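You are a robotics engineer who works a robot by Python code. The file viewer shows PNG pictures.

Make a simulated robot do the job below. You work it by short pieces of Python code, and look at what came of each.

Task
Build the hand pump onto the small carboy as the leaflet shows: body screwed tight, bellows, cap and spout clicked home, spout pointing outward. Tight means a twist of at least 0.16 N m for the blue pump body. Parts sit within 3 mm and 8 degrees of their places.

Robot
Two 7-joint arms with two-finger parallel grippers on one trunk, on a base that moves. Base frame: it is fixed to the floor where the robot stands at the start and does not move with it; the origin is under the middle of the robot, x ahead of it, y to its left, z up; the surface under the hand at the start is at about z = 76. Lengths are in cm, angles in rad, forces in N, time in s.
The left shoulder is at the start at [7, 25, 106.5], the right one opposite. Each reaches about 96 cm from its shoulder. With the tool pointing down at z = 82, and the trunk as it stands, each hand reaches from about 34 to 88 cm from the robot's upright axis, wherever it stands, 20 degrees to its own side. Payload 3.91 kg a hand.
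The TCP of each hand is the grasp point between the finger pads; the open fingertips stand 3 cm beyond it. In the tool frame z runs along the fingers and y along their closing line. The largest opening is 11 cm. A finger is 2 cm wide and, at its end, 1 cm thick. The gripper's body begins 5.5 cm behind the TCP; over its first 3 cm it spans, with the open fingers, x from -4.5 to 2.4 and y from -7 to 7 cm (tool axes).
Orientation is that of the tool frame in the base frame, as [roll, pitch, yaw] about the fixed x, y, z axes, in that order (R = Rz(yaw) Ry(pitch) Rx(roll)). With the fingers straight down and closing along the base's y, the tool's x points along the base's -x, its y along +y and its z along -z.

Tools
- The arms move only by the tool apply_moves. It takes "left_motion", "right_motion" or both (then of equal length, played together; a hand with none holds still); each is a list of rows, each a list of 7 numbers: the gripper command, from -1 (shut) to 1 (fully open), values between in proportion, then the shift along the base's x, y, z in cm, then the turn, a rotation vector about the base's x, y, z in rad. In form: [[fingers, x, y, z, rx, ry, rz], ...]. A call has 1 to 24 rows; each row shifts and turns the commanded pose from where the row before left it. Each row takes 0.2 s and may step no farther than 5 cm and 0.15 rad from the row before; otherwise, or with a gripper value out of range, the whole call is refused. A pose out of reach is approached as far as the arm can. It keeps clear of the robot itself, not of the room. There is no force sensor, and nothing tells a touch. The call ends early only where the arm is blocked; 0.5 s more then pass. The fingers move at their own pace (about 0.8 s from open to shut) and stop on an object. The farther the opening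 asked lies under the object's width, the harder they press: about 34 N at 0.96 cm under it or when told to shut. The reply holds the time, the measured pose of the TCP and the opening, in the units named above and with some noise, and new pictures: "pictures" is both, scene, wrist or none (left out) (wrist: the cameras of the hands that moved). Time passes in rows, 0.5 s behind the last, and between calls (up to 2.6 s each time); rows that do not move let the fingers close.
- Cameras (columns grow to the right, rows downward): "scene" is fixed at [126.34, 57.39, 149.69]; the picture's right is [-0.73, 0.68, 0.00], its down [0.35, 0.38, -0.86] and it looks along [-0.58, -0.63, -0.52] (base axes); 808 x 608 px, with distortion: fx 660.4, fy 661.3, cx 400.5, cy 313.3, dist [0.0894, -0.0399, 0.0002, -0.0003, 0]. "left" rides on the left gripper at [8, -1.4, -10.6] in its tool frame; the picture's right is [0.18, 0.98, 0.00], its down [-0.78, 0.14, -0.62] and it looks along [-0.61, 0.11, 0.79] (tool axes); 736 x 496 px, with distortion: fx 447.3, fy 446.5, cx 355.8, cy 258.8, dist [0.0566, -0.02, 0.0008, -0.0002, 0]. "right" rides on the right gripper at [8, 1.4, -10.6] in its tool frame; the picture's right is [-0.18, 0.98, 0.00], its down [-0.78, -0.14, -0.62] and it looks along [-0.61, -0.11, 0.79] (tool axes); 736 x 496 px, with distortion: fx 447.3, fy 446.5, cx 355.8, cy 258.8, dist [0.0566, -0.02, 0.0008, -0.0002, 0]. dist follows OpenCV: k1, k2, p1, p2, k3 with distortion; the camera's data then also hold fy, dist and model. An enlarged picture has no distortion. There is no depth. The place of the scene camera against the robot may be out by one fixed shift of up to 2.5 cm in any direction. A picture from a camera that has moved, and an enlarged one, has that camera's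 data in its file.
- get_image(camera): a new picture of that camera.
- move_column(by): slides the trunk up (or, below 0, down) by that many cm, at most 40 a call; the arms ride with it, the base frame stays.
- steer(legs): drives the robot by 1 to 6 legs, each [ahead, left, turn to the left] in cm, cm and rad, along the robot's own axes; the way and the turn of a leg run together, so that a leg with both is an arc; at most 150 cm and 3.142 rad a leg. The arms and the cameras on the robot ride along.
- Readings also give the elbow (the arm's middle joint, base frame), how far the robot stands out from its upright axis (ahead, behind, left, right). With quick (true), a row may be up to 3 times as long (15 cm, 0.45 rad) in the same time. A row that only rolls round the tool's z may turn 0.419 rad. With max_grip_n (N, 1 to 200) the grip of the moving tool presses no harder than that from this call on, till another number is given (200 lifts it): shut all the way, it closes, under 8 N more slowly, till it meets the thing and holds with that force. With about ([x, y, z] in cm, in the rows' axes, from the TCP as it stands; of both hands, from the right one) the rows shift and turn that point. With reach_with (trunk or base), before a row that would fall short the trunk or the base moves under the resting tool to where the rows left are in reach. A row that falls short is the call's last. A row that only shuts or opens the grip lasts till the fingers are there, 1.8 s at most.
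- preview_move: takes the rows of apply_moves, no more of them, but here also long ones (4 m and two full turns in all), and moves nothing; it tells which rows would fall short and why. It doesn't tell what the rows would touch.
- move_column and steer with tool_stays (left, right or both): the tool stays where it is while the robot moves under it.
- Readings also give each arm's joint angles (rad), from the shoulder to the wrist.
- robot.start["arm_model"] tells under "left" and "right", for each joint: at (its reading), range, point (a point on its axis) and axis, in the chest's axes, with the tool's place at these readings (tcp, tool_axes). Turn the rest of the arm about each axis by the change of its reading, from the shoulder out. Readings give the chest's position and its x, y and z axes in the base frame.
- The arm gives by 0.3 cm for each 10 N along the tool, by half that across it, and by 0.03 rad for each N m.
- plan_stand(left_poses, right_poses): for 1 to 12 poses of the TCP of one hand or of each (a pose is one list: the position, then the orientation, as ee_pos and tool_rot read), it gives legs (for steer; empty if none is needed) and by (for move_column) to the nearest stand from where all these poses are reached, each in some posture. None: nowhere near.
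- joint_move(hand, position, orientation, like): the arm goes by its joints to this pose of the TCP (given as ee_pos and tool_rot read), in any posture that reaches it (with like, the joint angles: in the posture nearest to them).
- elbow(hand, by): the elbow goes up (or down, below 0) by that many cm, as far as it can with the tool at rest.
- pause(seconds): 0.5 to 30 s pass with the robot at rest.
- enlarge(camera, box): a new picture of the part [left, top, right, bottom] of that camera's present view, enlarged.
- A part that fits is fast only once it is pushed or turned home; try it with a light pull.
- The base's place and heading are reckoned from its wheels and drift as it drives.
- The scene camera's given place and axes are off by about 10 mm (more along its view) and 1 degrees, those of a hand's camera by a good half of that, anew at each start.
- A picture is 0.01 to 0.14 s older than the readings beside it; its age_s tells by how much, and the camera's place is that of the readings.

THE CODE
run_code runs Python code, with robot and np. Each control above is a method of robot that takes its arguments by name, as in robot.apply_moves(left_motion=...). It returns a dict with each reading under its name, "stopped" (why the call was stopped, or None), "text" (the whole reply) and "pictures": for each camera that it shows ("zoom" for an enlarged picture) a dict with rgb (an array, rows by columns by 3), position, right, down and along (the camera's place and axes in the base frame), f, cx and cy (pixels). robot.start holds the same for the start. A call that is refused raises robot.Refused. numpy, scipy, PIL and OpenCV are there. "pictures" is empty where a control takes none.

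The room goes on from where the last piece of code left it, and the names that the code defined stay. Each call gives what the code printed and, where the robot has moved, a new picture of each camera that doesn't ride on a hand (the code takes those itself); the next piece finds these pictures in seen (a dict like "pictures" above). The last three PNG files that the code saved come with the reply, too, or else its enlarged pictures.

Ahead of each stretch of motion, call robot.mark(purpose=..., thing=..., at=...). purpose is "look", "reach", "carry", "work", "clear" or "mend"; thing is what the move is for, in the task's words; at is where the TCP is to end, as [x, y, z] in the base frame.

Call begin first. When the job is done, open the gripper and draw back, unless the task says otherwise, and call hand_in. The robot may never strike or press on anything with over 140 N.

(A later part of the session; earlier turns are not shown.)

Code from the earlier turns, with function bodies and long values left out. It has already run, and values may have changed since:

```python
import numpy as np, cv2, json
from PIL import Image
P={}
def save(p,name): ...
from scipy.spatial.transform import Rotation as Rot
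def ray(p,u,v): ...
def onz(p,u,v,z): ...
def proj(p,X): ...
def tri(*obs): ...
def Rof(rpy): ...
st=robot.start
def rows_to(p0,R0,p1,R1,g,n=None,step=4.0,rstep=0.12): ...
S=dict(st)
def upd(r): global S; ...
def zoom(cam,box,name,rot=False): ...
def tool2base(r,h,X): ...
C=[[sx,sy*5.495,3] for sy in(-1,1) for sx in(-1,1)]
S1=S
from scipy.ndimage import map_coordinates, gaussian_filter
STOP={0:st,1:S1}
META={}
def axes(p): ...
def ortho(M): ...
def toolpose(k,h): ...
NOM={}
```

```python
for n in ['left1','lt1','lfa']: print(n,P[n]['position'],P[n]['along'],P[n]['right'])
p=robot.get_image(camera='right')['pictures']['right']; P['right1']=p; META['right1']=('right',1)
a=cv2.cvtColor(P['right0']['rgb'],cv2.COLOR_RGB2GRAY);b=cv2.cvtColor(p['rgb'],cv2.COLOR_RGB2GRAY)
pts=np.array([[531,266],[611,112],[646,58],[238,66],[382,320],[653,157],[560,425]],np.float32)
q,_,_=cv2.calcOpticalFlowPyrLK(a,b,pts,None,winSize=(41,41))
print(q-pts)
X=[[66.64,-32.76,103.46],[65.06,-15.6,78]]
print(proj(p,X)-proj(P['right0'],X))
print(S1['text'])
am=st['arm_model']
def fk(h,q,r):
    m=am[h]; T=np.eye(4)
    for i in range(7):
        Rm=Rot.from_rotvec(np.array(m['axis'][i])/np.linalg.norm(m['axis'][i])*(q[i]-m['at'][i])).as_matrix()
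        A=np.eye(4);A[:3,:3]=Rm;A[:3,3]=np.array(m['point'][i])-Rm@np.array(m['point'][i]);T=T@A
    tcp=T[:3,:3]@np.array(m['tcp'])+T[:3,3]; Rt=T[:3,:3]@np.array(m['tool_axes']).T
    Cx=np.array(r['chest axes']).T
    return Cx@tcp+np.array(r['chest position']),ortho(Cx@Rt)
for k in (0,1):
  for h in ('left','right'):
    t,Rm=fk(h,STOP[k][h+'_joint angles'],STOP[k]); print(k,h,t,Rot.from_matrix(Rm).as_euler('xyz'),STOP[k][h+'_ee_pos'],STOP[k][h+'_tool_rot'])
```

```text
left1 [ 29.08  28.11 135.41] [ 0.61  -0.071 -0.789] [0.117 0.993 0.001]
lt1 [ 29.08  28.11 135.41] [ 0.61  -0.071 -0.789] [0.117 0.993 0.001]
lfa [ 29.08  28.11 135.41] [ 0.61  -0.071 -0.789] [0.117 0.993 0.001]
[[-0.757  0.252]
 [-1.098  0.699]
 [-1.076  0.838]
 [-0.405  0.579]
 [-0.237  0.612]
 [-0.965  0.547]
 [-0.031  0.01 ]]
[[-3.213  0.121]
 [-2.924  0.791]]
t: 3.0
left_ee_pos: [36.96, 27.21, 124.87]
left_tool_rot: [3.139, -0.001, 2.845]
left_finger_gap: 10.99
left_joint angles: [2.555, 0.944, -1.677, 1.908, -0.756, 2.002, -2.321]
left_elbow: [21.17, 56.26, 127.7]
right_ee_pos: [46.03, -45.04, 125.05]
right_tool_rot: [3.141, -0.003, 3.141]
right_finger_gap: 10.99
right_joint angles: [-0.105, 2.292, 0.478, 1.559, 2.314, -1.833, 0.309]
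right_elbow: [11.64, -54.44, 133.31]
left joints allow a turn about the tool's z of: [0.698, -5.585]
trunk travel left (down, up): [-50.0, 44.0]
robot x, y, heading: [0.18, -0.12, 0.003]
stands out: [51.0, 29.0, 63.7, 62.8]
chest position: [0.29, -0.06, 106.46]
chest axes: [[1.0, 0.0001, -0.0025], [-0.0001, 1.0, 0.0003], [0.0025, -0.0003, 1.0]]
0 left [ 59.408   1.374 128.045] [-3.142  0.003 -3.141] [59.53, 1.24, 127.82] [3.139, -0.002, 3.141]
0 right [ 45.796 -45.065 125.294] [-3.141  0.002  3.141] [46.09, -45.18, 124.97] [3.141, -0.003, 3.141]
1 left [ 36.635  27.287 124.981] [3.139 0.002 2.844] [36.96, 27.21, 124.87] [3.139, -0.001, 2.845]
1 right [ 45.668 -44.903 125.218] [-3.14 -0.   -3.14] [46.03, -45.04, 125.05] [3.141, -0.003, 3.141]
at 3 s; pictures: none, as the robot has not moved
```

```python
def M3(r,d,a): return ortho(np.array([r,d,a],float).T)
NOM['left']=(np.array([8,-1.4,-10.6]),M3([0.178,0.984,0],[-0.775,0.141,-0.616],[-0.606,0.109,0.788]))
NOM['right']=(np.array([8,1.4,-10.6]),M3([-0.178,0.984,0],[-0.775,-0.141,-0.616],[-0.606,-0.109,0.788]))
V={}   # variables: name -> value array
PRI={} # name -> (mean, sigma)
def var(n,val,sig=None,mean=None):
    val=np.atleast_1d(np.array(val,float)); V[n]=val.copy()
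    if sig is not None: PRI[n]=(val.copy() if mean is None else np.array(mean,float),np.ones(len(val))*np.array(sig,float))
var('cam_scene',np.zeros(6),[1.5,1.5,1.5,.015,.015,.015])
for h in('left','right'): var('cam_'+h,np.zeros(6),[.5,.5,.5,.008,.008,.008])
def rv(v): return cv2.Rodrigues(np.array(v,float))[0]
def addstop(k):
    for h in('left','right'):
        if f'n_{h}{k}' not in V: var(f'n_{h}{k}',np.zeros(6),[.05,.05,.05,.0015,.0015,.0015])
addstop(0);addstop(1)
_tp={}
def tpose(k,h,V_=None):
    V_=V if V_ is None else V_
    if (k,h) not in _tp: _tp[(k,h)]=toolpose(k,h)
    t,Rm=_tp[(k,h)]; n=V_[f'n_{h}{k}']; return t+n[:3],rv(n[3:])@Rm
def campose(name,V_=None):
    V_=V if V_ is None else V_
    c,k=META[name]; d=V_['cam_'+c]; t0,R0=NOM[c]; t=t0+d[:3]; Rm=rv(d[3:])@R0
    if c=='scene': return t,Rm
    tt,Rt=tpose(k,c,V_); return tt+Rt@t,Rt@Rm
def cal(name):
    p=dict(P[name]); t,Rm=campose(name); p['position']=t;p['right'],p['down'],p['along']=Rm.T; return p
def norm(name,uv):
    p=P[name];f=p['f'];K=np.array([[f,0,p['cx']],[0,p.get('fy',f),p['cy']],[0,0,1.]])
    d=np.array(p.get('dist',np.zeros(5)),float)
    return cv2.undistortPoints(np.array(uv,float).reshape(-1,1,2),K,d)[:,0]
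OBS={}
def pn(name,X,V_):
    t,Rm=campose(name,V_); c=(np.atleast_2d(X)-t)@Rm; return c[:,:2]/c[:,2:]
def deps(name):
    c,k=META[name]; return ['cam_'+c]+([] if c=='scene' else [f'n_{c}{k}'])
def obs_pt(name,pt,uv,sig=2.):
    m=norm(name,uv)[0]; w=P[name]['f']/sig
    OBS[(name,pt)]=(lambda V_:(pn(name,V_[pt][:3],V_)[0]-m)*w,deps(name)+[pt])
def obs_tool(name,h,X,uv,sig=3.):
    m=norm(name,uv)[0]; w=P[name]['f']/sig;k=META[name][1];X=np.array(X,float)
    def fn(V_):
        t,Rm=tpose(k,h,V_); Xc=X+np.sign(X)*V_['fing']
        return (pn(name,t+Rm@Xc,V_)[0]-m)*w
    OBS[(name,h,tuple(X))]=(fn,list(set(deps(name)+[f'n_{h}{k}','fing'])))
var('fing',[0,0,0],[.05,.04,.05])
def circ_res(t,Rm,m,c,r,nrm=np.array([0,0,1.])):
    d=np.c_[m,np.ones(len(m))]@Rm.T
    X=t+d*(((c-t)@nrm)/(d@nrm))[:,None]; e=X-c; e/=np.linalg.norm(e,axis=1)[:,None]
    for it in range(3):
        tg=np.cross(nrm,e)
        a=(c+r*e-t)@Rm; a=a[:,:2]/a[:,2:]
        b=(c+r*e+0.01*r*tg-t)@Rm; b=b[:,:2]/b[:,2:]
        T=(b-a)/0.01; ds=np.clip(((m-a)*T).sum(1)/(T*T).sum(1),-.5,.5)
        if it<2: e=e*np.cos(ds)[:,None]+tg*np.sin(ds)[:,None]
    T/=np.linalg.norm(T,axis=1)[:,None]
    return (m-a)[:,0]*T[:,1]-(m-a)[:,1]*T[:,0]
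def obs_circ(name,cn,uv,sig=1.5):
    m=norm(name,uv); w=P[name]['f']/sig*min(1,np.sqrt(8/len(m)))
    def fn(V_):
        t,Rm=campose(name,V_); return circ_res(t,Rm,m,V_[cn][:3],V_[cn][3])*w
    OBS[(name,cn)]=(fn,deps(name)+[cn])
def solve(free=None,verbose=True,it=12):
    used=set(d for f,ds in OBS.values() for d in ds)
    names=[n for n in V if n in used and (free is None or n in free)]
    off={};N=0
    for n in names: off[n]=N;N+=len(V[n])
    for _ in range(it):
        H=np.eye(N)*1e-6;g=np.zeros(N)
        for key,(fn,ds) in OBS.items():
            ds=[d for d in ds if d in off]
            if not ds: continue
            r0=fn(V);J=[];idx=[]
            for d in ds:
                for i in range(len(V[d])):
                    V[d][i]+=1e-5;J.append((fn(V)-r0)/1e-5);V[d][i]-=1e-5;idx.append(off[d]+i)
            J=np.array(J).T;w=1/np.sqrt(1+(r0/3)**2)
            H[np.ix_(idx,idx)]+=J.T@(J*w[:,None]);g[idx]+=J.T@(r0*w)
        for n in names:
            if n in PRI:
                mu,sg=PRI[n];ix=np.arange(off[n],off[n]+len(mu));H[ix,ix]+=1/sg**2;g[ix]+=(V[n]-mu)/sg**2
        dx=-np.linalg.solve(H,g)
        for n in names: V[n]+=dx[off[n]:off[n]+len(V[n])]
        if np.abs(dx).max()<1e-4: break
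    C=np.linalg.inv(H);sd=np.sqrt(np.diag(C))
    global SD; SD={n:sd[off[n]:off[n]+len(V[n])] for n in names}
    if verbose:
        for n in names:
            if not n.startswith('n_'): print(n,V[n],'+-',SD[n])
    bad=[(k,round(float(np.sqrt((fn(V)**2).mean())),1)) for k,(fn,ds) in OBS.items() if np.sqrt((fn(V)**2).mean())>1.5]
    print('bad',bad)
def rot(uv): return [(735-u,498-v) for u,v in uv]
g=5.495
obs_tool('rf1','right',[1,-g,3],(415,108));obs_tool('rf1','right',[-1,-g,3],(521,343))
obs_tool('rf2','right',[1,g,3],(231,109));obs_tool('rf2','right',[-1,g,3],(204,388))
obs_tool('lfa','left',[1,-g,3],(393,107));obs_tool('lfa','left',[-1,-g,3],(399,358),8)
obs_tool('lfb','left',[1,g,3],(325,101));obs_tool('lfb','left',[-1,g,3],(226,316))
obs_tool('sf0','right',[-1,-g,3],(231,453),2);obs_tool('sf0','right',[1,-g,3],(291,443),2);obs_tool('sf0','right',[-1,g,3],(503,520),2)
obs_tool('sf1','left',[-1,-g,3],(256,454),2);obs_tool('sf1','left',[1,-g,3],(331,440),2)
var('neck',[66.6,-32.8,103.5,2]);var('body',[57,-13,82,3]);var('bell',[50,-11,83,1.8]);var('cap',[78.3,-.6,80,2.5]);var('gask',[65,-15.5,78,2.3])
obs_circ('sn0','neck',[(251,246),(375,195),(482,234),(360,285)]);obs_circ('rt3','neck',[(218,340),(360,225),(458,295),(315,406)])
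obs_circ('z1','body',[(246,250),(328,204),(410,250),(328,296)]);obs_circ('rt1','body',[(293,280),(440,137),(509,205),(362,348)]);obs_circ('lt1','body',rot([(315,130),(360,91),(456,170),(410,204)]))
obs_circ('z1','bell',[(409,136),(455,112),(499,136),(455,159)]);obs_circ('lt1','bell',rot([(461,262),(493,237),(549,287),(517,310)]))
obs_circ('z2','cap',[(365,385),(455,320),(540,378),(450,442)]);obs_circ('rt2','cap',[(551,405),(665,308),(722,345),(605,443)],3);obs_circ('lt2','cap',[(303,265),(378,215),(476,285),(405,339)])
obs_circ('z1','gask',[(91,397),(155,359),(217,396),(155,434)]);obs_circ('rt1','gask',[(173,450),(265,364),(315,410),(225,497)])
var('valve',[63.7,-10.4,82]);obs_pt('z1','valve',(281,360));obs_pt('rt1','valve',(473,401));obs_pt('left0','valve',(247,22),1.5)
var('sock',[57,-17,82]);obs_pt('z1','sock',(238,196));obs_pt('rt1','sock',(265,303));obs_pt('lt1','sock',rot([(464,117)])[0])
var('plug',[72,-6,78]);obs_pt('z2','plug',(491,195),3);obs_pt('rt2','plug',(447,182),3);obs_pt('left0','plug',(279,89),1)
var('tip',[82,-8,78]);obs_pt('z2','tip',(207,332));obs_pt('lt2','tip',(176,324));obs_pt('left0','tip',(265,152),1)
var('tail',[46,-3,80]);obs_pt('z1','tail',(655,272),4);obs_pt('lt1','tail',rot([(318,395)])[0],3)
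var('collar',[72,-9,78]);obs_pt('z2','collar',(415,170),3);obs_pt('rt2','collar',(338,215),3);obs_pt('left0','collar',(257,90),.7)
obs_pt('left0','gask',(208,19),.8)
obs_pt('left0','cap',(319,149),1.5)
solve()
```

```text
cam_scene [ 0.989  0.983 -1.542 -0.002  0.009  0.003] +- [0.448 0.201 0.379 0.001 0.004 0.003]
cam_left [ 0.916 -0.301 -0.386  0.002 -0.003 -0.001] +- [0.065 0.045 0.094 0.002 0.003 0.002]
cam_right [ 0.137 -0.561  0.906  0.007 -0.004  0.004] +- [0.063 0.042 0.086 0.002 0.004 0.002]
fing [-0.025  0.042 -0.007] +- [0.01  0.027 0.049]
neck [ 66.965 -33.361 102.132   1.979] +- [0.096 0.074 0.114 0.011]
body [ 58.141 -14.566  80.958   2.939] +- [0.151 0.092 0.12  0.016]
bell [ 50.986 -15.364  82.397   1.661] +- [0.152 0.107 0.116 0.024]
cap [78.602 -0.828 78.802  2.395] +- [0.173 0.103 0.175 0.016]
gask [ 64.996 -16.24   76.934   2.253] +- [0.165 0.099 0.138 0.02 ]
valve [ 63.584 -11.101  80.514] +- [0.161 0.104 0.144]
sock [ 58.888 -18.465  81.591] +- [0.154 0.099 0.13 ]
plug [71.538 -7.237 77.436] +- [0.177 0.118 0.175]
tip [81.239 -8.536 77.04 ] +- [0.179 0.12  0.187]
tail [48.139 -7.661 78.846] +- [0.186 0.16  0.201]
collar [ 72.249 -10.029  77.144] +- [0.175 0.115 0.175]
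bad []
at 3 s; pictures: none, as the robot has not moved
```

```python
def cpts(c,r,n=48,nrm=(0,0,1),a0=0,a1=2*np.pi):
    nrm=np.array(nrm,float);nrm/=np.linalg.norm(nrm)
    u=np.array([1.,0,0]) if abs(nrm[0])<.9 else np.array([0,1.,0]); u=u-nrm*(u@nrm);u/=np.linalg.norm(u);v=np.cross(nrm,u)
    a=np.linspace(a0,a1,n,endpoint=False); return np.array(c[:3])+r*(np.cos(a)[:,None]*u+np.sin(a)[:,None]*v)
def snap(name,c,r,rng=4,n=40,nrm=(0,0,1),thr=3.):
    p=cal(name);uv=proj(p,cpts(c,r,n,nrm));tg=np.roll(uv,-1,0)-np.roll(uv,1,0);tg/=np.linalg.norm(tg,axis=1)[:,None];nn=np.c_[tg[:,1],-tg[:,0]]
    im=gaussian_filter(P[name]['rgb'].astype(float),(1,1,0));H,W=im.shape[:2];out=[]
    ss=np.arange(-rng,rng+.01,.25)
    for q,t,m in zip(uv,tg,nn):
        if not(rng+3<q[0]<W-rng-3 and rng+3<q[1]<H-rng-3): continue
        pr=np.zeros((len(ss),3))
        for o in(-1.5,0,1.5):
            xy=q+o*t+ss[:,None]*m
            pr+=np.stack([map_coordinates(im[...,k],[xy[:,1],xy[:,0]],order=1) for k in range(3)],1)/3
        gr=np.linalg.norm(np.gradient(gaussian_filter(pr,(2,0),mode='nearest'),.25,axis=0),axis=1);i=gr.argmax()
        if 2<i<len(ss)-3 and gr[i]>thr: out.append(q+ss[i]*m)
    return np.array(out)
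def resnap(name,cn,rng=4,sig=1.):
    uv=snap(name,V[cn][:3],V[cn][3],rng); obs_circ(name,cn,uv,sig); return len(uv)
def overlay(name,items,out=None,scale=1):
    im=P[name]['rgb'].copy();p=cal(name)
    if scale!=1: im=cv2.resize(im,None,fx=scale,fy=scale,interpolation=cv2.INTER_CUBIC)
    for X in items:
        uv=np.atleast_2d(proj(p,X));uv=(uv+.5)*scale-.5
        for q in uv:
            if np.abs(q).max()<5000: cv2.circle(im,(int(round(q[0]*16)),int(round(q[1]*16))),18,(255,0,0),-1,cv2.LINE_AA,4)
    Image.fromarray(im).save((out or name+'_o')+'.png')
for n,c in [('sn0','neck'),('rt3','neck'),('z1','body'),('rt1','body'),('lt1','body'),('z1','bell'),('lt1','bell'),('z2','cap'),('lt2','cap'),('z1','gask'),('rt1','gask')]:
    print(n,c,resnap(n,c))
solve()
def onzc(name,u,v,z): return onz(cal(name),u,v,z)
def axis_rz(name,c,u,v):
    # closest approach of a ray to the vertical axis through c: (radius, height) for silhouette points
    o,r=ray(cal(name),u,v); d=np.array(c[:2])-o[:2]; s=d@r[:2]/(r[:2]@r[:2]); X=o+s*r
    return round(float(np.linalg.norm(X[:2]-c[:2])),2),round(float(X[2]),2)
def front_z(name,c,rad,u,v,far=False):
    o,r=ray(cal(name),u,v); d=o[:2]-np.array(c[:2]);a=r[:2]@r[:2];b=d@r[:2];cc=d@d-rad**2
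    s=(-b+(1 if far else -1)*np.sqrt(b*b-a*cc))/a; return round(float((o+s*r)[2]),2)
N=V['neck']
print('neck r',axis_rz('sn0',N,231,320),axis_rz('sn0',N,514,305),'bottom',front_z('sn0',N,2.44,375,436))
print('carboy r',axis_rz('sc0',N,186,260),axis_rz('sc0',N,600,260))
for v in (146,190,236,452,493,548): print('carboy z',front_z('sc0',N,8,360 if v<500 else 400,v))
print('shoulder',axis_rz('sn0',N,100,457),axis_rz('sn0',N,700,435))
B=V['body'];print('body r',axis_rz('z1',B,247,300),axis_rz('z1',B,409,300),'bottom',front_z('z1',B,2.94,328,400))
print('gasket bottom',front_z('z1',V['gask'],2.25,155,447))
print('bell',axis_rz('z1',V['bell'],398,136),axis_rz('z1',V['bell'],511,136),axis_rz('z1',V['bell'],519,160),axis_rz('z1',V['bell'],516,250),front_z('z1',V['bell'],2.4,455,305))
print('cap',axis_rz('z2',V['cap'],353,430),axis_rz('z2',V['cap'],555,430),front_z('z2',V['cap'],2.75,455,519))
v=V['valve'];print('valve',axis_rz('z1',v,263,385),axis_rz('z1',v,299,385),axis_rz('z1',v,244,424),axis_rz('z1',v,319,422),axis_rz('z1',v,256,460),axis_rz('z1',v,306,460))
k=V['sock'];print('sock',axis_rz('z1',k,213,230),axis_rz('z1',k,265,200),axis_rz('z1',k,223,199),axis_rz('z1',k,254,199),front_z('z1',k,1,238,277))
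overlay('z1',[cpts(V[c],V[c][3]) for c in('body','bell','gask')])
```

```text
sn0 neck 40
rt3 neck 40
z1 body 40
rt1 body 40
lt1 body 40
z1 bell 40
lt1 bell 40
z2 cap 40
lt2 cap 40
z1 gask 40
rt1 gask 35
cam_scene [ 0.856  1.01  -1.466 -0.002  0.008  0.003] +- [0.365 0.176 0.273 0.001 0.003 0.002]
cam_left [ 0.92  -0.29  -0.402  0.003 -0.002 -0.001] +- [0.056 0.041 0.088 0.002 0.003 0.002]
cam_right [ 0.144 -0.552  0.896  0.007 -0.005  0.004] +- [0.052 0.038 0.08  0.002 0.003 0.002]
fing [-0.024  0.047 -0.007] +- [0.009 0.025 0.049]
neck [ 66.948 -33.377 102.146   1.984] +- [0.083 0.063 0.094 0.006]
body [ 58.109 -14.611  80.952   2.941] +- [0.119 0.074 0.099 0.009]
bell [ 50.962 -15.416  82.365   1.676] +- [0.116 0.082 0.095 0.012]
cap [78.553 -0.872 78.797  2.403] +- [0.146 0.081 0.13  0.009]
gask [ 65.009 -16.266  76.938   2.247] +- [0.128 0.08  0.111 0.01 ]
valve [ 63.572 -11.126  80.516] +- [0.133 0.091 0.123]
sock [ 58.869 -18.498  81.599] +- [0.125 0.086 0.114]
plug [71.523 -7.265 77.439] +- [0.149 0.103 0.147]
tip [81.205 -8.58  77.033] +- [0.152 0.1   0.147]
tail [48.106 -7.713 78.825] +- [0.157 0.151 0.194]
collar [ 72.234 -10.057  77.149] +- [0.146 0.1   0.147]
bad []
neck r (2.44, 100.81) (2.46, 100.76) bottom 99.52
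carboy r (8.52, 86.22) (8.55, 84.66)
carboy z 94.73
carboy z 92.82
carboy z 90.79
carboy z 80.72
carboy z 78.7
carboy z 75.97
shoulder (4.92, 98.45) (5.57, 98.15)
body r (2.9, 78.73) (2.97, 78.8) bottom 76.39
gasket bottom 76.37
bell (2.06, 82.29) (2.12, 82.45) (2.46, 81.42) (2.49, 77.4) 76.39
cap (2.77, 77.16) (2.81, 76.88) 76.26
valve (0.61, 79.48) (0.63, 79.48) (1.27, 77.82) (1.33, 77.91) (0.86, 76.25) (0.89, 76.25)
sock (0.97, 80.2) (0.93, 81.49) (0.6, 81.55) (0.53, 81.54) 78.79
at 3 s; pictures: z1_o.png
```

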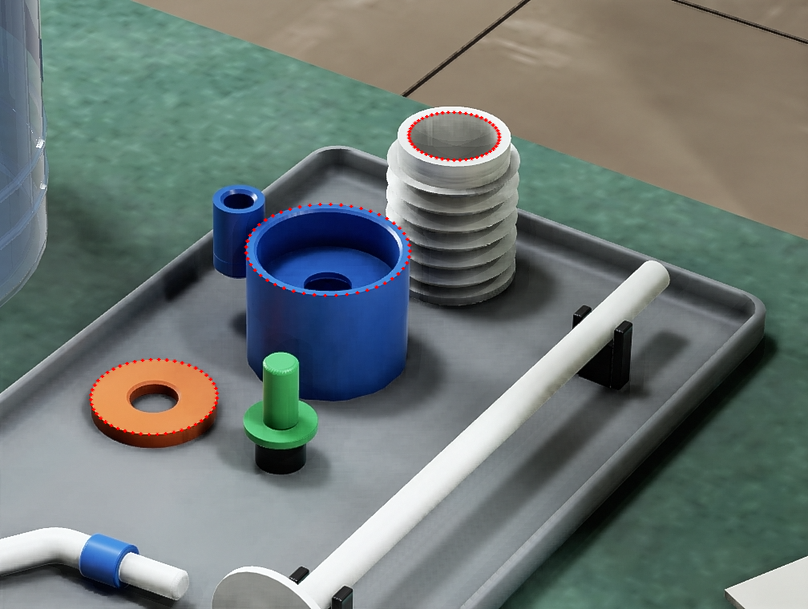

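```python
def zm(cam,box,name,k=None):
    p=zoom(cam,box,name); META[name]=(cam,max(STOP) if k is None else k); return p
zm('scene',[362,395,432,455],'z3')
zm('right',[680,110,736,185],'rt4')
im=Image.fromarray(P['left0']['rgb'][0:180,210:360]).resize((750,900),Image.LANCZOS);im.save('l0c.png')
```

```text
at 3 s; pictures: z3.png, rt4.png, l0c.png
```

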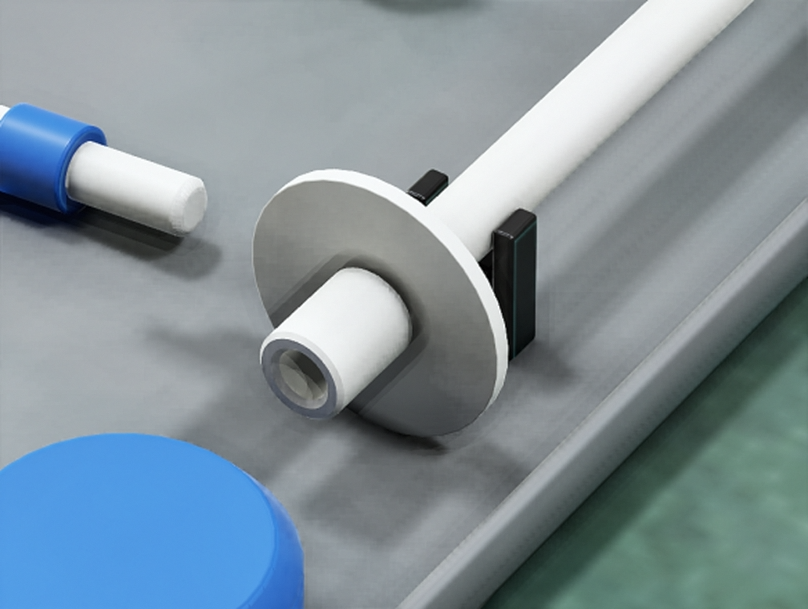

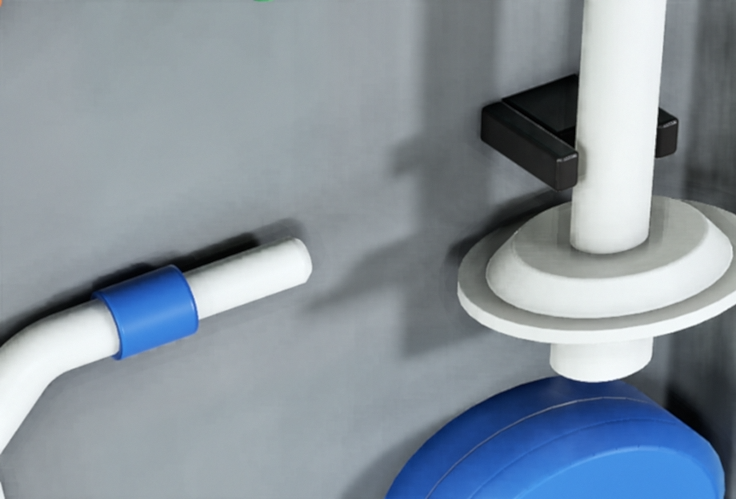

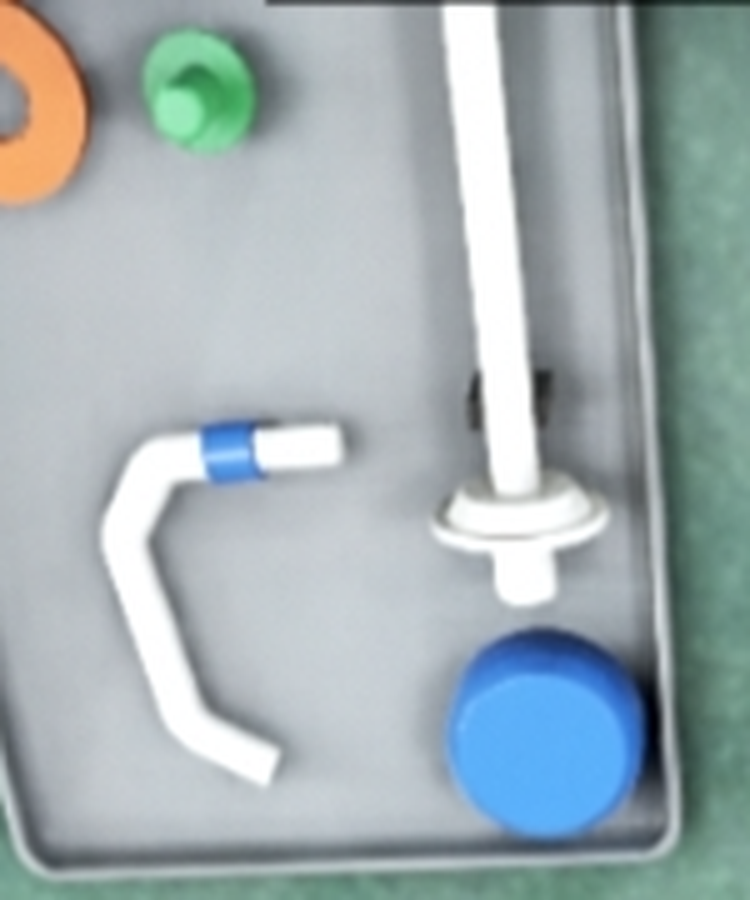

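```python
def dirv(yaw,pit): return np.array([np.cos(yaw)*np.cos(pit),np.sin(yaw)*np.cos(pit),np.sin(pit)])
var('tube',[72,-2.5,78.8,0.2,0]); var('tubed',[2.35,2.0,0.78,0.62,24.5]) # flange R, stub len, stub R, tube R, length
def circ_gen(t,Rm,m,c,r,nrm,n=360):
    q=(cpts(c,r,n,nrm)-t)@Rm;q=q[:,:2]/q[:,2:]
    i=((m[:,None]-q[None])**2).sum(2).argmin(1);T=q[(i+1)%n]-q[i-1];T/=np.linalg.norm(T,axis=1)[:,None]
    return (m-q[i])[:,0]*T[:,1]-(m-q[i])[:,1]*T[:,0]
def sil_res(t,Rm,m,c,a,r):
    d=np.c_[m,np.ones(len(m))]@Rm.T;n=np.cross(d,a);n/=np.linalg.norm(n,axis=1)[:,None]
    return (np.abs(n@(c-t))-r)/np.linalg.norm(c-t)
def obs_fn(name,key,uv,fn,dp,sig=1.5):
    m=norm(name,uv);w=P[name]['f']/sig*min(1,np.sqrt(8/len(m)))
    OBS[(name,key)]=(lambda V_:fn(*campose(name,V_),m,V_)*w,list(set(deps(name)+dp)))
tb=lambda V_:(V_['tube'][:3],dirv(*V_['tube'][3:]),V_['tubed'])
def f_fl(t,Rm,m,V_): c,a,d=tb(V_);return circ_gen(t,Rm,m,c,d[0],a)
def f_se(t,Rm,m,V_): c,a,d=tb(V_);return circ_gen(t,Rm,m,c+a*(d[1]-.1),d[2],a)
def f_sc(t,Rm,m,V_): c,a,d=tb(V_);q=(c+a*d[1]-t)@Rm;return q[:2]/q[2]-m[0]
def f_ss(t,Rm,m,V_): c,a,d=tb(V_);return sil_res(t,Rm,m,c+a,a,d[2])
def f_ts(t,Rm,m,V_): c,a,d=tb(V_);return sil_res(t,Rm,m,c-5*a,a,d[3])
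D=['tube','tubed']
obs_fn('z3','fl',[(252,255),(280,193),(325,180),(400,208),(460,268),(497,345),(490,405),(440,436)],f_fl,D,2.5)
obs_fn('rt4','fl',[(520,334),(600,343),(700,322)],f_fl,D,2.5)
obs_fn('z3','sc',[(299,375)],f_sc,D)
obs_fn('z3','ss',[(300,307),(375,380)],f_ss,D,2)
obs_fn('rt4','se',[(565,374),(600,382),(640,373)],f_se,D,3)
obs_fn('rt4','ss',[(551,355),(652,352)],f_ss,D,2)
obs_fn('rt4','ts',[(583,10),(665,10),(572,230),(650,230)],f_ts,D,2)
obs_fn('rt1','ts',[(674,10),(728,10),(646,480),(693,480)],f_ts,D,2)
obs_fn('z3','ts',[(643,4),(750,4),(470,166),(560,188)],f_ts,D,3)
obs_fn('left0','ts',[(209.6+446/5,20/5-.4),(209.6+499/5,20/5-.4),(209.6+487/5,450/5-.4),(209.6+536/5,450/5-.4)],f_ts,D,.6)
OBS['tail']=(lambda V_:(V_['tube'][:3]-dirv(*V_['tube'][3:])*V_['tubed'][4]-V_['tail'])/.1,D+['tail'])
solve()
c,a,d=tb(V)
overlay('z3',[cpts(c,d[0],48,a),cpts(c+a*d[1],d[2]-.1,24,a),cpts(c,d[2],24,a)])
overlay('rt4',[cpts(c,d[0],48,a),cpts(c+a*(d[1]-.1),d[2],24,a),cpts(c-a*1.0,d[3],24,a),cpts(c-a*1.0,1.5,24,a),cpts(c-a*.25,d[0],48,a)])
print('stub end',c+a*d[1],'cap along',(V['cap'][:3]-c)@a,np.cross(a,V['cap'][:3]-c))
```

```text
cam_scene [ 1.015  0.921 -1.504 -0.002  0.008  0.002] +- [0.326 0.16  0.268 0.001 0.003 0.002]
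cam_left [ 0.934 -0.3   -0.417  0.003 -0.003 -0.001] +- [0.055 0.04  0.087 0.002 0.003 0.002]
cam_right [ 0.151 -0.544  0.881  0.008 -0.004  0.004] +- [0.052 0.038 0.079 0.002 0.003 0.002]
fing [-0.023  0.053 -0.006] +- [0.009 0.024 0.049]
neck [ 66.96  -33.387 102.133   1.985] +- [0.081 0.061 0.093 0.006]
body [ 58.113 -14.622  80.934   2.942] +- [0.119 0.072 0.098 0.009]
bell [ 50.961 -15.423  82.349   1.677] +- [0.115 0.079 0.094 0.012]
cap [78.584 -0.893 78.777  2.404] +- [0.142 0.08  0.129 0.009]
gask [ 65.014 -16.28   76.918   2.248] +- [0.127 0.078 0.11  0.01 ]
valve [ 63.581 -11.136  80.494] +- [0.133 0.089 0.123]
sock [ 58.872 -18.51   81.582] +- [0.124 0.084 0.114]
plug [71.538 -7.27  77.412] +- [0.148 0.102 0.146]
tip [81.229 -8.594 77.018] +- [0.149 0.1   0.147]
tail [48.095 -7.705 78.737] +- [0.156 0.11  0.141]
collar [ 72.249 -10.054  77.117] +- [0.145 0.099 0.146]
tube [72.1   -2.263 78.685  0.221 -0.   ] +- [0.139 0.082 0.123 0.003 0.004]
tubed [ 2.338  1.986  0.812  0.609 24.614] +- [0.018 0.033 0.019 0.015 0.15 ]
bad []
stub end [74.038 -1.827 78.684] cap along 6.626074302927879 [ 0.021 -0.092 -0.086]
at 3 s; pictures: z3_o.png, rt4_o.png
```

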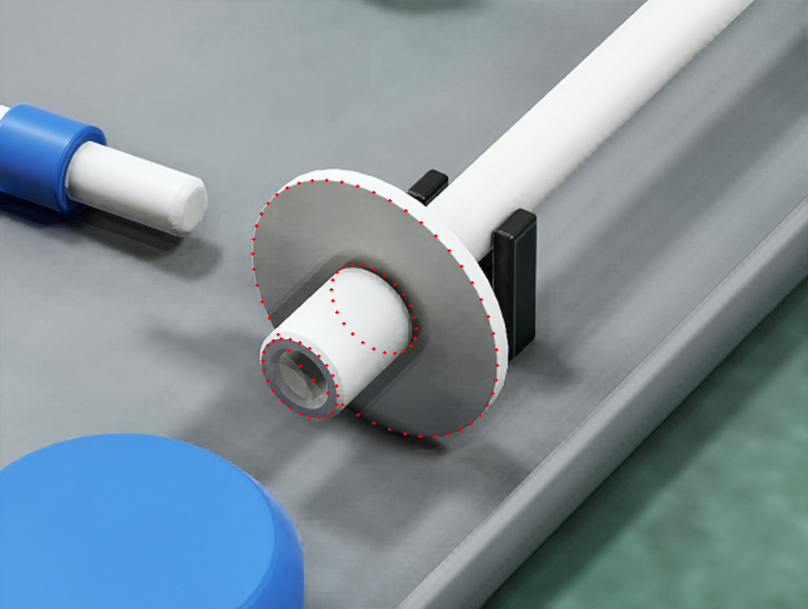

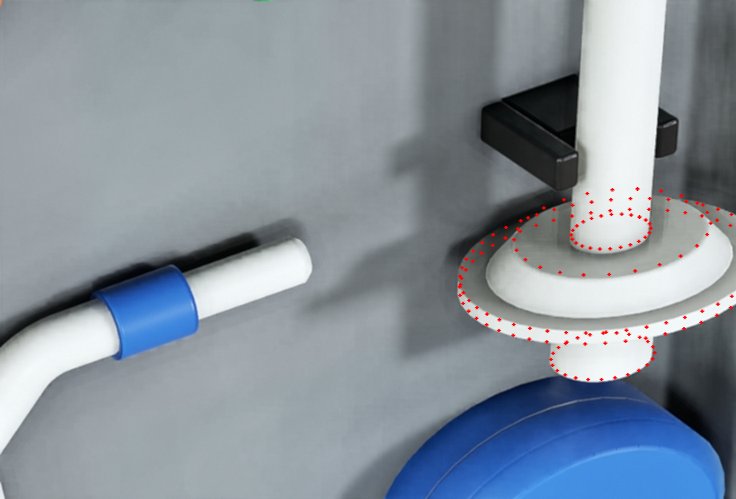

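```python
print('table edge',onzc('left1',3,80,76),onzc('left1',195,0,76),onzc('right0',238,66,76),onzc('right0',382,320,76),onzc('s0',520,355,76))
Rdown=Rof([np.pi,0,np.pi])
def Rz(a): return Rot.from_rotvec([0,0,a])
def Ry(a): return Rot.from_rotvec([0,a,0])
def Rx(a): return Rot.from_rotvec([a,0,0])
G=lambda w: float(np.clip(w/11*2-1,-1,1))
c,a,d=tb(V); yawt=V['tube'][3]
grip=c+a*1.22+np.array([0,0,1.7])
print(grip)
p0=np.array(S['right_ee_pos']);R0=Rof(S['right_tool_rot'])
for turn in (yawt-np.pi,yawt+np.pi):
    rows=[[1,*(np.array([66,-12,112])-p0),0,0,turn*.7],[1,*(grip+[0,0,10]-[66,-12,112]),0,0,turn*.3],[1,0,0,-10,0,0,0],[1,0,0,8,0,0,0]]
    Rg=Rz(yawt+np.pi)*Rdown
    Rh=Rz(0)*Ry(-np.pi/2)*Rz(np.pi)*Rdown
    w=(Rh*Rg.inv()).as_rotvec()
    rows+=[[1,*(np.array([66,-12,128])-grip-[0,0,8]),*w],[1,-.7,-21,4,0,0,0],[1,0,0,-28.4,0,0,0]]
    print(turn,robot.preview_move(right_motion=rows)['text'])
print(Rh.as_matrix())
```

```text
table edge [ 40.675 -18.371  76.   ] [34.578  8.625 76.   ] [ 50.787 -61.906  76.   ] [ 98.453 -50.977  76.   ] [38.048 -3.449 76.   ]
[73.291 -1.995 80.385]
-2.920349691664753 right hand would fall short: row 1, 2, 3, 4, 5, 6, 7 (row 1: joint 1, 2 at its end (1 is at the shoulder); short by 8.9 cm and 0.436 rad; another posture of the arm reaches the last pose; with reach_with the robot looks for a place from which the rows are in reach)
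3.3628356155148333 right hand would fall short: row 1, 2, 3, 4, 5 (row 1: joint 2 at its end (1 is at the shoulder); short by 9.0 cm and 0.524 rad; another posture of the arm reaches the last pose; with reach_with the robot looks for a place from which the rows are in reach)
[[ 0. -0.  1.]
 [-0. -1. -0.]
 [ 1. -0. -0.]]
at 3 s; pictures: scene
```

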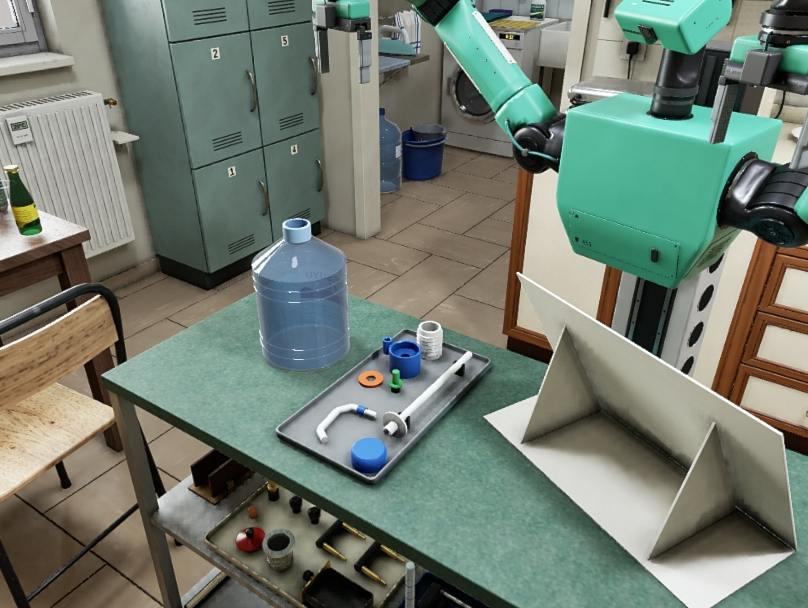

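```python
AM={h:dict(ax=np.array(am[h]['axis'])/np.linalg.norm(am[h]['axis'],axis=1)[:,None],pt=np.array(am[h]['point']),at=np.array(am[h]['at']),rg=np.array(am[h]['range']),tcp=np.array(am[h]['tcp']),Rt=ortho(np.array(am[h]['tool_axes']).T)) for h in am}
def FK(h,q,chest=None):
    m=AM[h];chest=np.array(S['chest position']) if chest is None else np.array(chest)
    Rm=np.eye(3);t=chest.copy();A=[];Pn=[]
    for i in range(7):
        A.append(Rm@m['ax'][i]);Pn.append(Rm@m['pt'][i]+t)
        Ri=rv(m['ax'][i]*(q[i]-m['at'][i]));t=t+Rm@(m['pt'][i]-Ri@m['pt'][i]);Rm=Rm@Ri
    x=Rm@m['tcp']+t;A=np.array(A);Pn=np.array(Pn)
    J=np.vstack([np.cross(A,x-Pn).T,A.T*30])
    return x,Rm@m['Rt'],J,Pn
def IK(h,p,Rt,q0,chest=None,it=60,avoid=0.0):
    q=np.array(q0,float);rg=AM[h]['rg'];Rt=Rt.as_matrix() if hasattr(Rt,'as_matrix') else Rt
    for k in range(it):
        x,Rm,J,Pn=FK(h,q,chest);e=np.r_[p-x,30*cv2.Rodrigues(Rt@Rm.T)[0].ravel()]
        if np.linalg.norm(e)<.02: break
        W=np.ones(7)
        for _ in range(3):
            Jw=J*W;dq=W*(Jw.T@np.linalg.solve(Jw@Jw.T+1.0*np.eye(6),e))
            hit=((q+dq<rg[:,0]+.02)&(dq<0))|((q+dq>rg[:,1]-.02)&(dq>0))
            if not (hit&(W>0)).any(): break
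            W[hit]=0
        dq*=min(1,.3/max(1e-9,np.abs(dq).max()));q=np.clip(q+dq,rg[:,0]+.01,rg[:,1]-.01)
    return q,np.linalg.norm(e),Pn[3]
def sols(h,p,Rt,n=60,chest=None,seed=0):
    rng=np.random.default_rng(seed);rg=AM[h]['rg'];out=[]
    for i in range(n):
        q,e,el=IK(h,np.array(p,float),Rt,rng.uniform(rg[:,0],rg[:,1]),chest,100)
        if e<.05: out.append((q,el,np.minimum(q-rg[:,0],rg[:,1]-q).min()))
    return sorted(out,key=lambda s:-s[2])
for h in('right','left'):
    for nm,p,Rt in [('pick',grip,Rg),('top',[65.3,-33.4,131],Rh),('seat',[65.3,-33.4,103.6],Rh)]:
        print(h,nm)
        for q,el,mg in sols(h,p,Rt)[:7]: print('   ',q,el,round(mg,2))
```

```text
right pick
    [ 1.629  0.084 -1.948  0.934 -1.292  1.312  0.58 ] [ 46.915 -26.431 108.314] 0.49
    [ 1.667  0.068 -2.036  0.934 -1.204  1.27   0.565] [ 46.851 -25.839 109.658] 0.47
    [ 1.636  0.082 -1.962  0.933  1.864 -1.306 -2.564] [ 46.908 -26.332 108.535] 0.44
    [ 1.095 -0.061 -0.675  0.934 -2.545  1.877  0.378] [ 43.128 -21.256  89.797] 0.13
    [ 1.828 -0.064 -2.475  0.934 -0.72   1.086  0.426] [ 45.828 -21.094 115.31 ] 0.09
    [ 1.837 -0.076 -2.506  0.934 -0.682  1.075  0.412] [ 45.711 -20.659 115.622] 0.06
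right top
    [ 1.345  0.818 -0.512  1.933  0.562 -1.297 -2.505] [ 34.668 -53.45  102.108] 0.5
    [ 2.508  1.049 -2.056  1.933  0.698 -0.835 -1.815] [ 20.317 -58.683 123.393] 0.46
    [-0.599  2.101  1.041  1.933 -2.446  0.821  1.348] [ 19.965 -58.505 124.013] 0.42
    [ 2.069  1.095 -1.504  1.933 -2.448  0.982  1.104] [ 24.476 -59.534 116.389] 0.41
    [ 1.855  1.074 -1.236  1.933 -2.463  1.052  1.004] [ 26.595 -59.171 113.11 ] 0.4
    [ 1.752  1.053 -1.104  1.933 -2.474  1.088  0.952] [ 27.737 -58.778 111.408] 0.39
    [-0.281  2.278  0.582  1.933 -2.516  0.651  1.67 ] [ 15.895 -54.55  131.941] 0.29
right seat
    [ 1.559  1.218 -1.648  2.146 -0.101 -0.931 -1.482] [ 22.616 -61.752 106.336] 0.37
    [ 0.687  1.019 -0.585  2.146  0.034 -0.916 -2.043] [ 22.173 -58.41   90.773] 0.37
    [ 0.565  0.884 -0.389  2.146  0.082 -0.925 -2.247] [ 22.441 -55.407  85.744] 0.37
    [-0.68   2.334  0.305  2.146 -0.23  -1.044 -0.715] [ 26.    -53.352 127.31 ] 0.23
    [-0.628  2.494  0.167  2.146 -0.244 -1.085 -0.518] [ 27.31  -48.716 131.482] 0.07
    [ 0.643 -0.351  0.519  2.146  0.234 -1.202  2.475] [ 31.148 -12.136  77.314] 0.05
left pick
    [ 1.615 -0.014 -1.945  0.836  1.862 -1.33  -2.115] [ 46.893  22.686 107.646] 0.39
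    [ 1.621 -0.017 -1.961  0.836 -1.262  1.323  1.024] [ 46.88   22.594 107.874] 0.38
    [ 1.656 -0.032 -2.051  0.837 -1.169  1.284  1.01 ] [ 46.779  22.046 109.111] 0.37
    [ 1.681 -0.047 -2.118  0.836 -1.098  1.256  0.995] [ 46.669  21.53  109.982] 0.35
    [ 1.727 -0.078 -2.246  0.836 -0.959  1.205  0.963] [ 46.383  20.418 111.55 ] 0.32
    [ 1.174 -0.096 -0.835  0.835  0.743 -1.797 -2.243] [44.09  19.773 92.516] 0.21
    [ 1.101 -0.179 -0.584  0.837 -2.682  1.865  0.798] [42.658 16.86  90.36 ] 0.14
left top
left seat
at 3 s; pictures: none, as the robot has not moved
```

```python
q0=np.array(S['right_joint angles'])
def sim(h,q,poses):
    out=[]
    for p,Rt in poses:
        q,e,el=IK(h,np.array(p,float),Rt,q); out.append((q,e,el))
    return out
for zt in (95,102):
  pre=np.r_[grip[:2],zt]
  q1,e,el=IK('right',pre,Rg,[1.75,0.15,-1.96,0.93,1.86,-1.4,-2.56]);print(q1,e,el)
  for s_ in np.linspace(0,1,11):
    x,Rm,J,Pn=FK('right',q0+(q1-q0)*s_)
    print(round(s_,1),x,'z',Rm[:,2],'cam',x+Rm@[8,1.4,-10.6],'elb',Pn[3],'wr',Pn[5])
```

```text
[ 1.82   0.094 -1.883  0.932  1.946 -1.497 -2.579] 0.012688102343010276 [ 45.81  -26.77  115.987]
0.0 [ 45.616 -44.902 125.344] z [ 0.003 -0.002 -1.   ] cam [ 37.588 -43.492 135.922] elb [ 11.448 -54.286 133.387] wr [ 45.565 -44.866 144.345]
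0.1 [ 43.465 -55.826 121.018] z [ 0.093  0.2   -0.975] cam [ 34.418 -57.199 130.744] elb [  7.08  -59.711 126.358] wr [ 41.702 -59.618 139.553]
0.2 [ 43.015 -62.584 112.872] z [ 0.156  0.389 -0.908] cam [ 33.384 -66.978 121.012] elb [  5.736 -63.301 117.868] wr [ 40.058 -69.982 130.121]
0.3 [ 45.469 -64.095 103.088] z [ 0.17   0.554 -0.815] cam [ 36.15  -71.537 109.095] elb [  7.732 -64.849 109.313] wr [ 42.25  -74.623 118.574]
0.4 [ 50.629 -60.254  94.168] z [ 0.124  0.679 -0.723] cam [ 42.893 -70.484  97.887] elb [ 12.775 -64.273 102.101] wr [ 48.272 -73.159 107.913]
0.5 [ 57.143 -51.947  87.958] z [ 0.026  0.748 -0.663] cam [ 52.412 -64.294  89.821] elb [ 20.018 -61.627  97.385] wr [ 56.653 -66.166 100.551]
0.6 [ 63.284 -40.806  85.097] z [-0.099  0.746 -0.658] cam [ 62.725 -54.101  86.207] elb [ 28.226 -57.092  95.856] wr [ 65.175 -54.985  97.602]
0.7 [ 67.819 -28.789  85.11 ] z [-0.208  0.663 -0.719] cam [ 71.829 -41.373  87.086] elb [ 36.014 -50.953  97.628] wr [ 71.788 -41.381  98.774]
0.8 [ 70.525 -17.682  87.052] z [-0.251  0.498 -0.83 ] cam [ 78.276 -27.592  91.528] elb [ 42.099 -43.575 102.241] wr [ 75.301 -27.143 102.822]
0.9 [72.058 -8.654 90.295] z [-0.186  0.267 -0.946] cam [ 81.428 -14.026  98.148] elb [ 45.526 -35.372 108.765] wr [ 75.587 -13.719 108.265]
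1.0 [73.279 -1.999 94.997] z [ 0.  0. -1.] cam [ 81.391  -1.611 105.598] elb [ 45.81  -26.77  115.987] wr [ 73.278  -1.985 113.998]
[ 1.899  0.07  -1.851  0.859  1.986 -1.601 -2.615] 0.0011174230340894398 [ 44.96  -25.782 119.087]
0.0 [ 45.616 -44.902 125.344] z [ 0.003 -0.002 -1.   ] cam [ 37.588 -43.492 135.922] elb [ 11.448 -54.286 133.387] wr [ 45.565 -44.866 144.345]
0.1 [ 43.2   -55.948 121.463] z [ 0.097  0.207 -0.974] cam [ 34.113 -57.411 131.137] elb [  6.931 -59.755 126.281] wr [ 41.363 -59.872 139.963]
0.2 [ 42.623 -62.821 113.66 ] z [ 0.163  0.404 -0.9  ] cam [ 32.935 -67.401 121.628] elb [  5.61  -63.351 117.682] wr [ 39.53  -70.49  130.766]
0.3 [ 45.166 -64.432 104.235] z [ 0.177  0.574 -0.799] cam [ 35.837 -72.123 109.905] elb [  7.801 -64.862 109.096] wr [ 41.805 -75.344 119.422]
0.4 [ 50.603 -60.68   95.804] z [ 0.128  0.703 -0.7  ] cam [ 42.976 -71.154  99.036] elb [ 13.153 -64.206 102.022] wr [ 48.169 -74.029 109.104]
0.5 [ 57.482 -52.45   90.268] z [ 0.024  0.772 -0.635] cam [ 53.011 -64.965  91.575] elb [ 20.712 -61.441  97.664] wr [ 57.026 -67.115 102.339]
0.6 [ 63.953 -41.364  88.245] z [-0.107  0.768 -0.632] cam [ 63.772 -54.703  88.847] elb [ 29.12  -56.756  96.701] wr [ 65.991 -55.945 100.256]
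0.7 [ 68.693 -29.359  89.197] z [-0.219  0.68  -0.699] cam [ 73.093 -41.864  90.812] elb [ 36.882 -50.447  99.172] wr [ 72.868 -42.277 102.491]
0.8 [ 71.415 -18.184  92.121] z [-0.261  0.511 -0.819] cam [ 79.443 -27.952  96.414] elb [ 42.655 -42.893 104.49 ] wr [ 76.375 -27.878 107.691]
0.9 [72.699 -8.971 96.354] z [-0.191  0.274 -0.943] cam [ 82.175 -14.235 104.153] elb [ 45.483 -34.523 111.579] wr [ 76.322 -14.165 114.268]
1.0 [ 73.29   -1.995 102.   ] z [ 0.  0. -1.] cam [ 81.402  -1.606 112.6  ] elb [ 44.96  -25.782 119.087] wr [ 73.289  -1.979 121.   ]
at 3 s; pictures: none, as the robot has not moved
```

```python
res=[]
rng=np.random.default_rng(1)
x0=FK('right',q0)[0]
for p in ([58,-25,122],[62,-15,118],[66,-12,114],[60,-20,126],[55,-35,122],[66,-12,120],[68,-8,112]):
  for yaw in (yawt+np.pi,yawt+np.pi-.6,yawt+np.pi+.6,yawt+np.pi+1.2,yawt+np.pi-1.2):
    for q,el,mg in sols('right',p,Rz(yaw)*Rdown,14,seed=int(rng.integers(1e6))):
        if q[1]>1.3 or q[5]>0 or q[0]<1: continue
        X=np.array([FK('right',q0+(q-q0)*s_)[0] for s_ in np.linspace(0,1,21)])
        u=(np.array(p)-x0);u/=np.linalg.norm(u);dev=np.linalg.norm(np.cross(X-x0,u),axis=1).max()
        res.append((round(dev,1),round(X[:,2].min(),1),p,round(yaw,2),q,round(mg,2)))
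for r_ in sorted(res,key=lambda r:r[0])[:12]: print(r_)
print()
for r_ in sorted(res,key=lambda r:-r[1])[:8]: print(r_)
```

```text
(np.float64(20.9), np.float64(106.3), [58, -25, 122], np.float64(2.76), array([ 2.274,  0.66 , -1.755,  1.395,  2.084, -1.915, -1.989]), np.float64(0.09))
(np.float64(21.3), np.float64(106.1), [60, -20, 126], np.float64(2.76), array([ 2.266,  0.498, -1.702,  1.205,  2.089, -1.974, -1.989]), np.float64(0.03))
(np.float64(24.1), np.float64(103.2), [62, -15, 118], np.float64(3.36), array([ 2.098,  0.466, -1.614,  1.302,  1.988, -1.878, -2.472]), np.float64(0.13))
(np.float64(24.1), np.float64(103.2), [62, -15, 118], np.float64(3.36), array([ 2.096,  0.466, -1.61 ,  1.302,  1.985, -1.88 , -2.471]), np.float64(0.13))
(np.float64(27.1), np.float64(100.8), [66, -12, 120], np.float64(4.56), array([ 2.207,  0.296, -1.853,  1.052,  2.14 , -1.807,  2.457]), np.float64(0.2))
(np.float64(27.6), np.float64(99.7), [66, -12, 114], np.float64(2.16), array([ 1.968,  0.373, -1.534,  1.191,  1.861, -1.873, -1.293]), np.float64(0.13))
(np.float64(27.7), np.float64(99.6), [66, -12, 114], np.float64(2.16), array([ 1.894,  0.366, -1.399,  1.192,  1.763, -1.945, -1.274]), np.float64(0.06))
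(np.float64(29.3), np.float64(97.3), [68, -8, 112], np.float64(2.16), array([ 2.042,  0.263, -1.753,  1.09 ,  2.003, -1.735, -1.342]), np.float64(0.27))
(np.float64(29.8), np.float64(97.2), [68, -8, 112], np.float64(2.16), array([ 1.922,  0.27 , -1.52 ,  1.09 ,  1.816, -1.853, -1.299]), np.float64(0.15))

(np.float64(20.9), np.float64(106.3), [58, -25, 122], np.float64(2.76), array([ 2.274,  0.66 , -1.755,  1.395,  2.084, -1.915, -1.989]), np.float64(0.09))
(np.float64(21.3), np.float64(106.1), [60, -20, 126], np.float64(2.76), array([ 2.266,  0.498, -1.702,  1.205,  2.089, -1.974, -1.989]), np.float64(0.03))
(np.float64(24.1), np.float64(103.2), [62, -15, 118], np.float64(3.36), array([ 2.098,  0.466, -1.614,  1.302,  1.988, -1.878, -2.472]), np.float64(0.13))
(np.float64(24.1), np.float64(103.2), [62, -15, 118], np.float64(3.36), array([ 2.096,  0.466, -1.61 ,  1.302,  1.985, -1.88 , -2.471]), np.float64(0.13))
(np.float64(27.1), np.float64(100.8), [66, -12, 120], np.float64(4.56), array([ 2.207,  0.296, -1.853,  1.052,  2.14 , -1.807,  2.457]), np.float64(0.2))
(np.float64(27.6), np.float64(99.7), [66, -12, 114], np.float64(2.16), array([ 1.968,  0.373, -1.534,  1.191,  1.861, -1.873, -1.293]), np.float64(0.13))
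(np.float64(27.7), np.float64(99.6), [66, -12, 114], np.float64(2.16), array([ 1.894,  0.366, -1.399,  1.192,  1.763, -1.945, -1.274]), np.float64(0.06))
(np.float64(29.3), np.float64(97.3), [68, -8, 112], np.float64(2.16), array([ 2.042,  0.263, -1.753,  1.09 ,  2.003, -1.735, -1.342]), np.float64(0.27))
at 3 s; pictures: none, as the robot has not moved
```

```python
def stop(r):
    k=max(STOP)+1; STOP[k]=r; addstop(k); upd(r); return k
tgt=[62,-15,121]
ql,e,el=IK('right',np.array(tgt,float),Rg,[2.25,0.44,-1.9,1.25,2.15,-1.8,-2.5]);print(ql,e,el)
robot.mark(purpose='reach',thing='tube with flange',at=list(grip))
try:
    r=robot.joint_move(hand='right',position=tgt,orientation=list(Rg.as_euler('xyz')),like=list(ql))
    print(r['text']);stop(r)
except robot.Refused as ex: print('refused',ex)
```

```text
[ 2.271  0.416 -1.854  1.231  2.167 -1.805 -2.569] 0.000545884482519685 [ 35.77  -39.299 130.324]
refused it found no way there; nothing moved
at 3 s; pictures: scene
```

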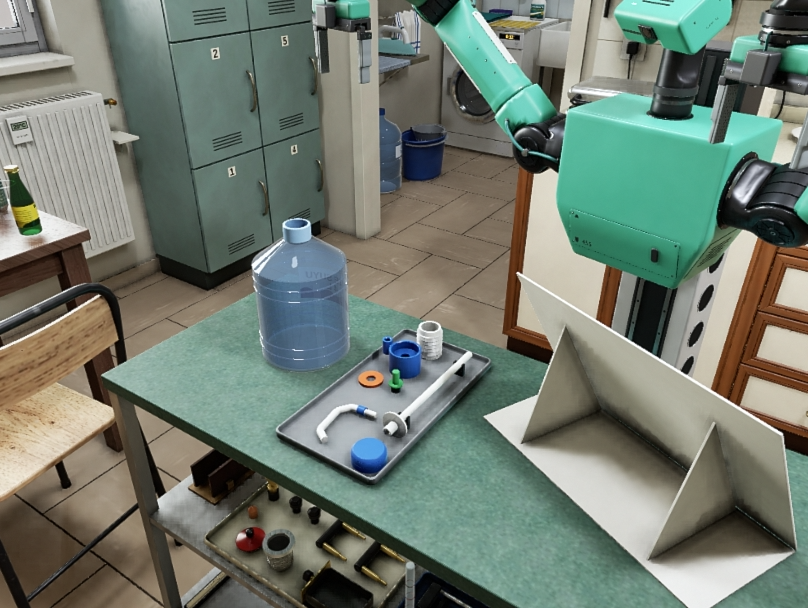

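```python
HANDPTS=np.array([[0,6.5,3],[0,-6.5,3],[0,7,-5.5],[0,-7,-5.5],[-4.5,5,-5.5],[-4.5,-5,-5.5],[10,1.4,-9],[10,1.4,-13],[0,0,-19.]])
def carboy_clear(X):
    r=np.hypot(X[:,0]-66.96,X[:,1]+33.39);z=X[:,2]
    d1=np.hypot(np.maximum(r-8.6,0),np.maximum(z-96,0));d2=np.hypot(np.maximum(r-2.5,0),np.maximum(z-102.2,0))
    return np.minimum(d1,d2).min()
def evalpath(qa,qb,h='right'):
    X=[];cl=99;zmin=999
    for s_ in np.linspace(0,1,21):
        x,Rm,J,Pn=FK(h,qa+(qb-qa)*s_);X.append(x);H=x+HANDPTS@Rm.T;cl=min(cl,carboy_clear(H));zmin=min(zmin,H[:,2].min())
    X=np.array(X);u=X[-1]-X[0];Ln=np.linalg.norm(u);u/=Ln
    tt=np.clip((X-X[0])@u,0,Ln);dev=np.linalg.norm(X-X[0]-tt[:,None]*u,axis=1).max()
    return dev,min(X[0,2],X[-1,2])-X[:,2].min(),cl,zmin,np.linalg.norm(np.diff(X,axis=0),axis=1).sum(),X
res=[]
pre=np.r_[grip[:2],92]
for x in (38,44,50,56):
 for y in (-45,-35,-25,-15):
  for z in (98,104,110,116):
   for seed in ([1.0,1.1,-.9,2,1.6,-1.9,-1.],[1.6,1.,-1.4,1.9,1.9,-1.8,-1.],[2.1,.9,-1.9,1.8,2.2,-1.6,-1.]):
    q,e,el=IK('right',np.array([x,y,z],float),Rz(1.8)*Rdown,seed)
    if e>.05: continue
    dev,sink,cl,zmin,ln,X=evalpath(q0,q)
    if dev<18.5 and sink<4.5 and cl>6: res.append((round(ln+np.linalg.norm(pre-[x,y,z]),1),[x,y,z],q,np.array([dev,sink,cl,zmin])))
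for r_ in sorted(res,key=lambda r:r[0])[:14]: print(r_)
print(len(res))
```

```text
(np.float64(76.1), [38, -45, 110], array([ 0.18 ,  1.921,  0.24 ,  2.056,  2.087, -1.765, -1.253]), array([  1.784,   0.   ,  19.577, 107.   ]))
(np.float64(91.9), [38, -35, 98], array([ 1.131,  1.3  , -0.729,  2.326,  1.783, -1.95 , -0.781]), array([13.458,  0.   , 14.032, 95.   ]))
(np.float64(92.7), [38, -35, 104], array([ 1.631,  1.31 , -1.101,  2.259,  1.942, -1.96 , -0.773]), array([ 15.147,   0.144,  14.842, 100.52 ]))
(np.float64(92.8), [44, -35, 98], array([ 1.229,  1.193, -0.856,  2.162,  1.694, -1.968, -0.85 ]), array([16.596,  0.047,  8.031, 94.737]))
(np.float64(93.5), [38, -45, 98], array([ 1.024,  1.589, -0.712,  2.204,  1.77 , -1.817, -1.156]), array([10.633,  0.   , 16.201, 94.994]))
(np.float64(93.6), [44, -35, 104], array([ 1.652,  1.21 , -1.182,  2.102,  1.849, -1.953, -0.848]), array([17.843,  0.918,  9.46 , 99.454]))
(np.float64(94.1), [38, -35, 104], array([ 1.793,  1.327, -1.282,  2.26 ,  1.954, -1.917, -0.791]), array([ 15.847,   0.223,  14.765, 100.398]))
(np.float64(94.2), [38, -25, 104], array([ 1.649,  1.027, -1.105,  2.301,  1.979, -1.929, -0.441]), array([16.473,  0.483, 13.355, 99.408]))
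(np.float64(94.4), [44, -45, 98], array([ 1.087,  1.395, -0.741,  2.05 ,  1.667, -1.922, -1.162]), array([13.764,  0.   , 10.874, 95.   ]))
(np.float64(94.5), [44, -35, 104], array([ 1.772,  1.224, -1.323,  2.102,  1.867, -1.908, -0.862]), array([18.211,  1.038,  9.46 , 99.317]))
(np.float64(95.0), [38, -25, 104], array([ 1.816,  1.06 , -1.298,  2.301,  2.001, -1.841, -0.482]), array([16.745,  0.3  , 13.04 , 99.594]))
(np.float64(95.5), [38, -25, 98], array([ 1.385,  1.029, -0.995,  2.37 ,  1.814, -1.926, -0.442]), array([16.647,  0.03 , 12.99 , 94.341]))
(np.float64(95.5), [38, -25, 110], array([ 1.915,  1.013, -1.246,  2.207,  2.118, -1.932, -0.472]), array([ 16.543,   1.979,  15.085, 103.442]))
(np.float64(95.7), [38, -25, 110], array([ 1.951,  1.019, -1.288,  2.207,  2.123, -1.914, -0.484]), array([ 16.6  ,   1.954,  15.052, 103.465]))
42
at 3 s; pictures: none, as the robot has not moved
```

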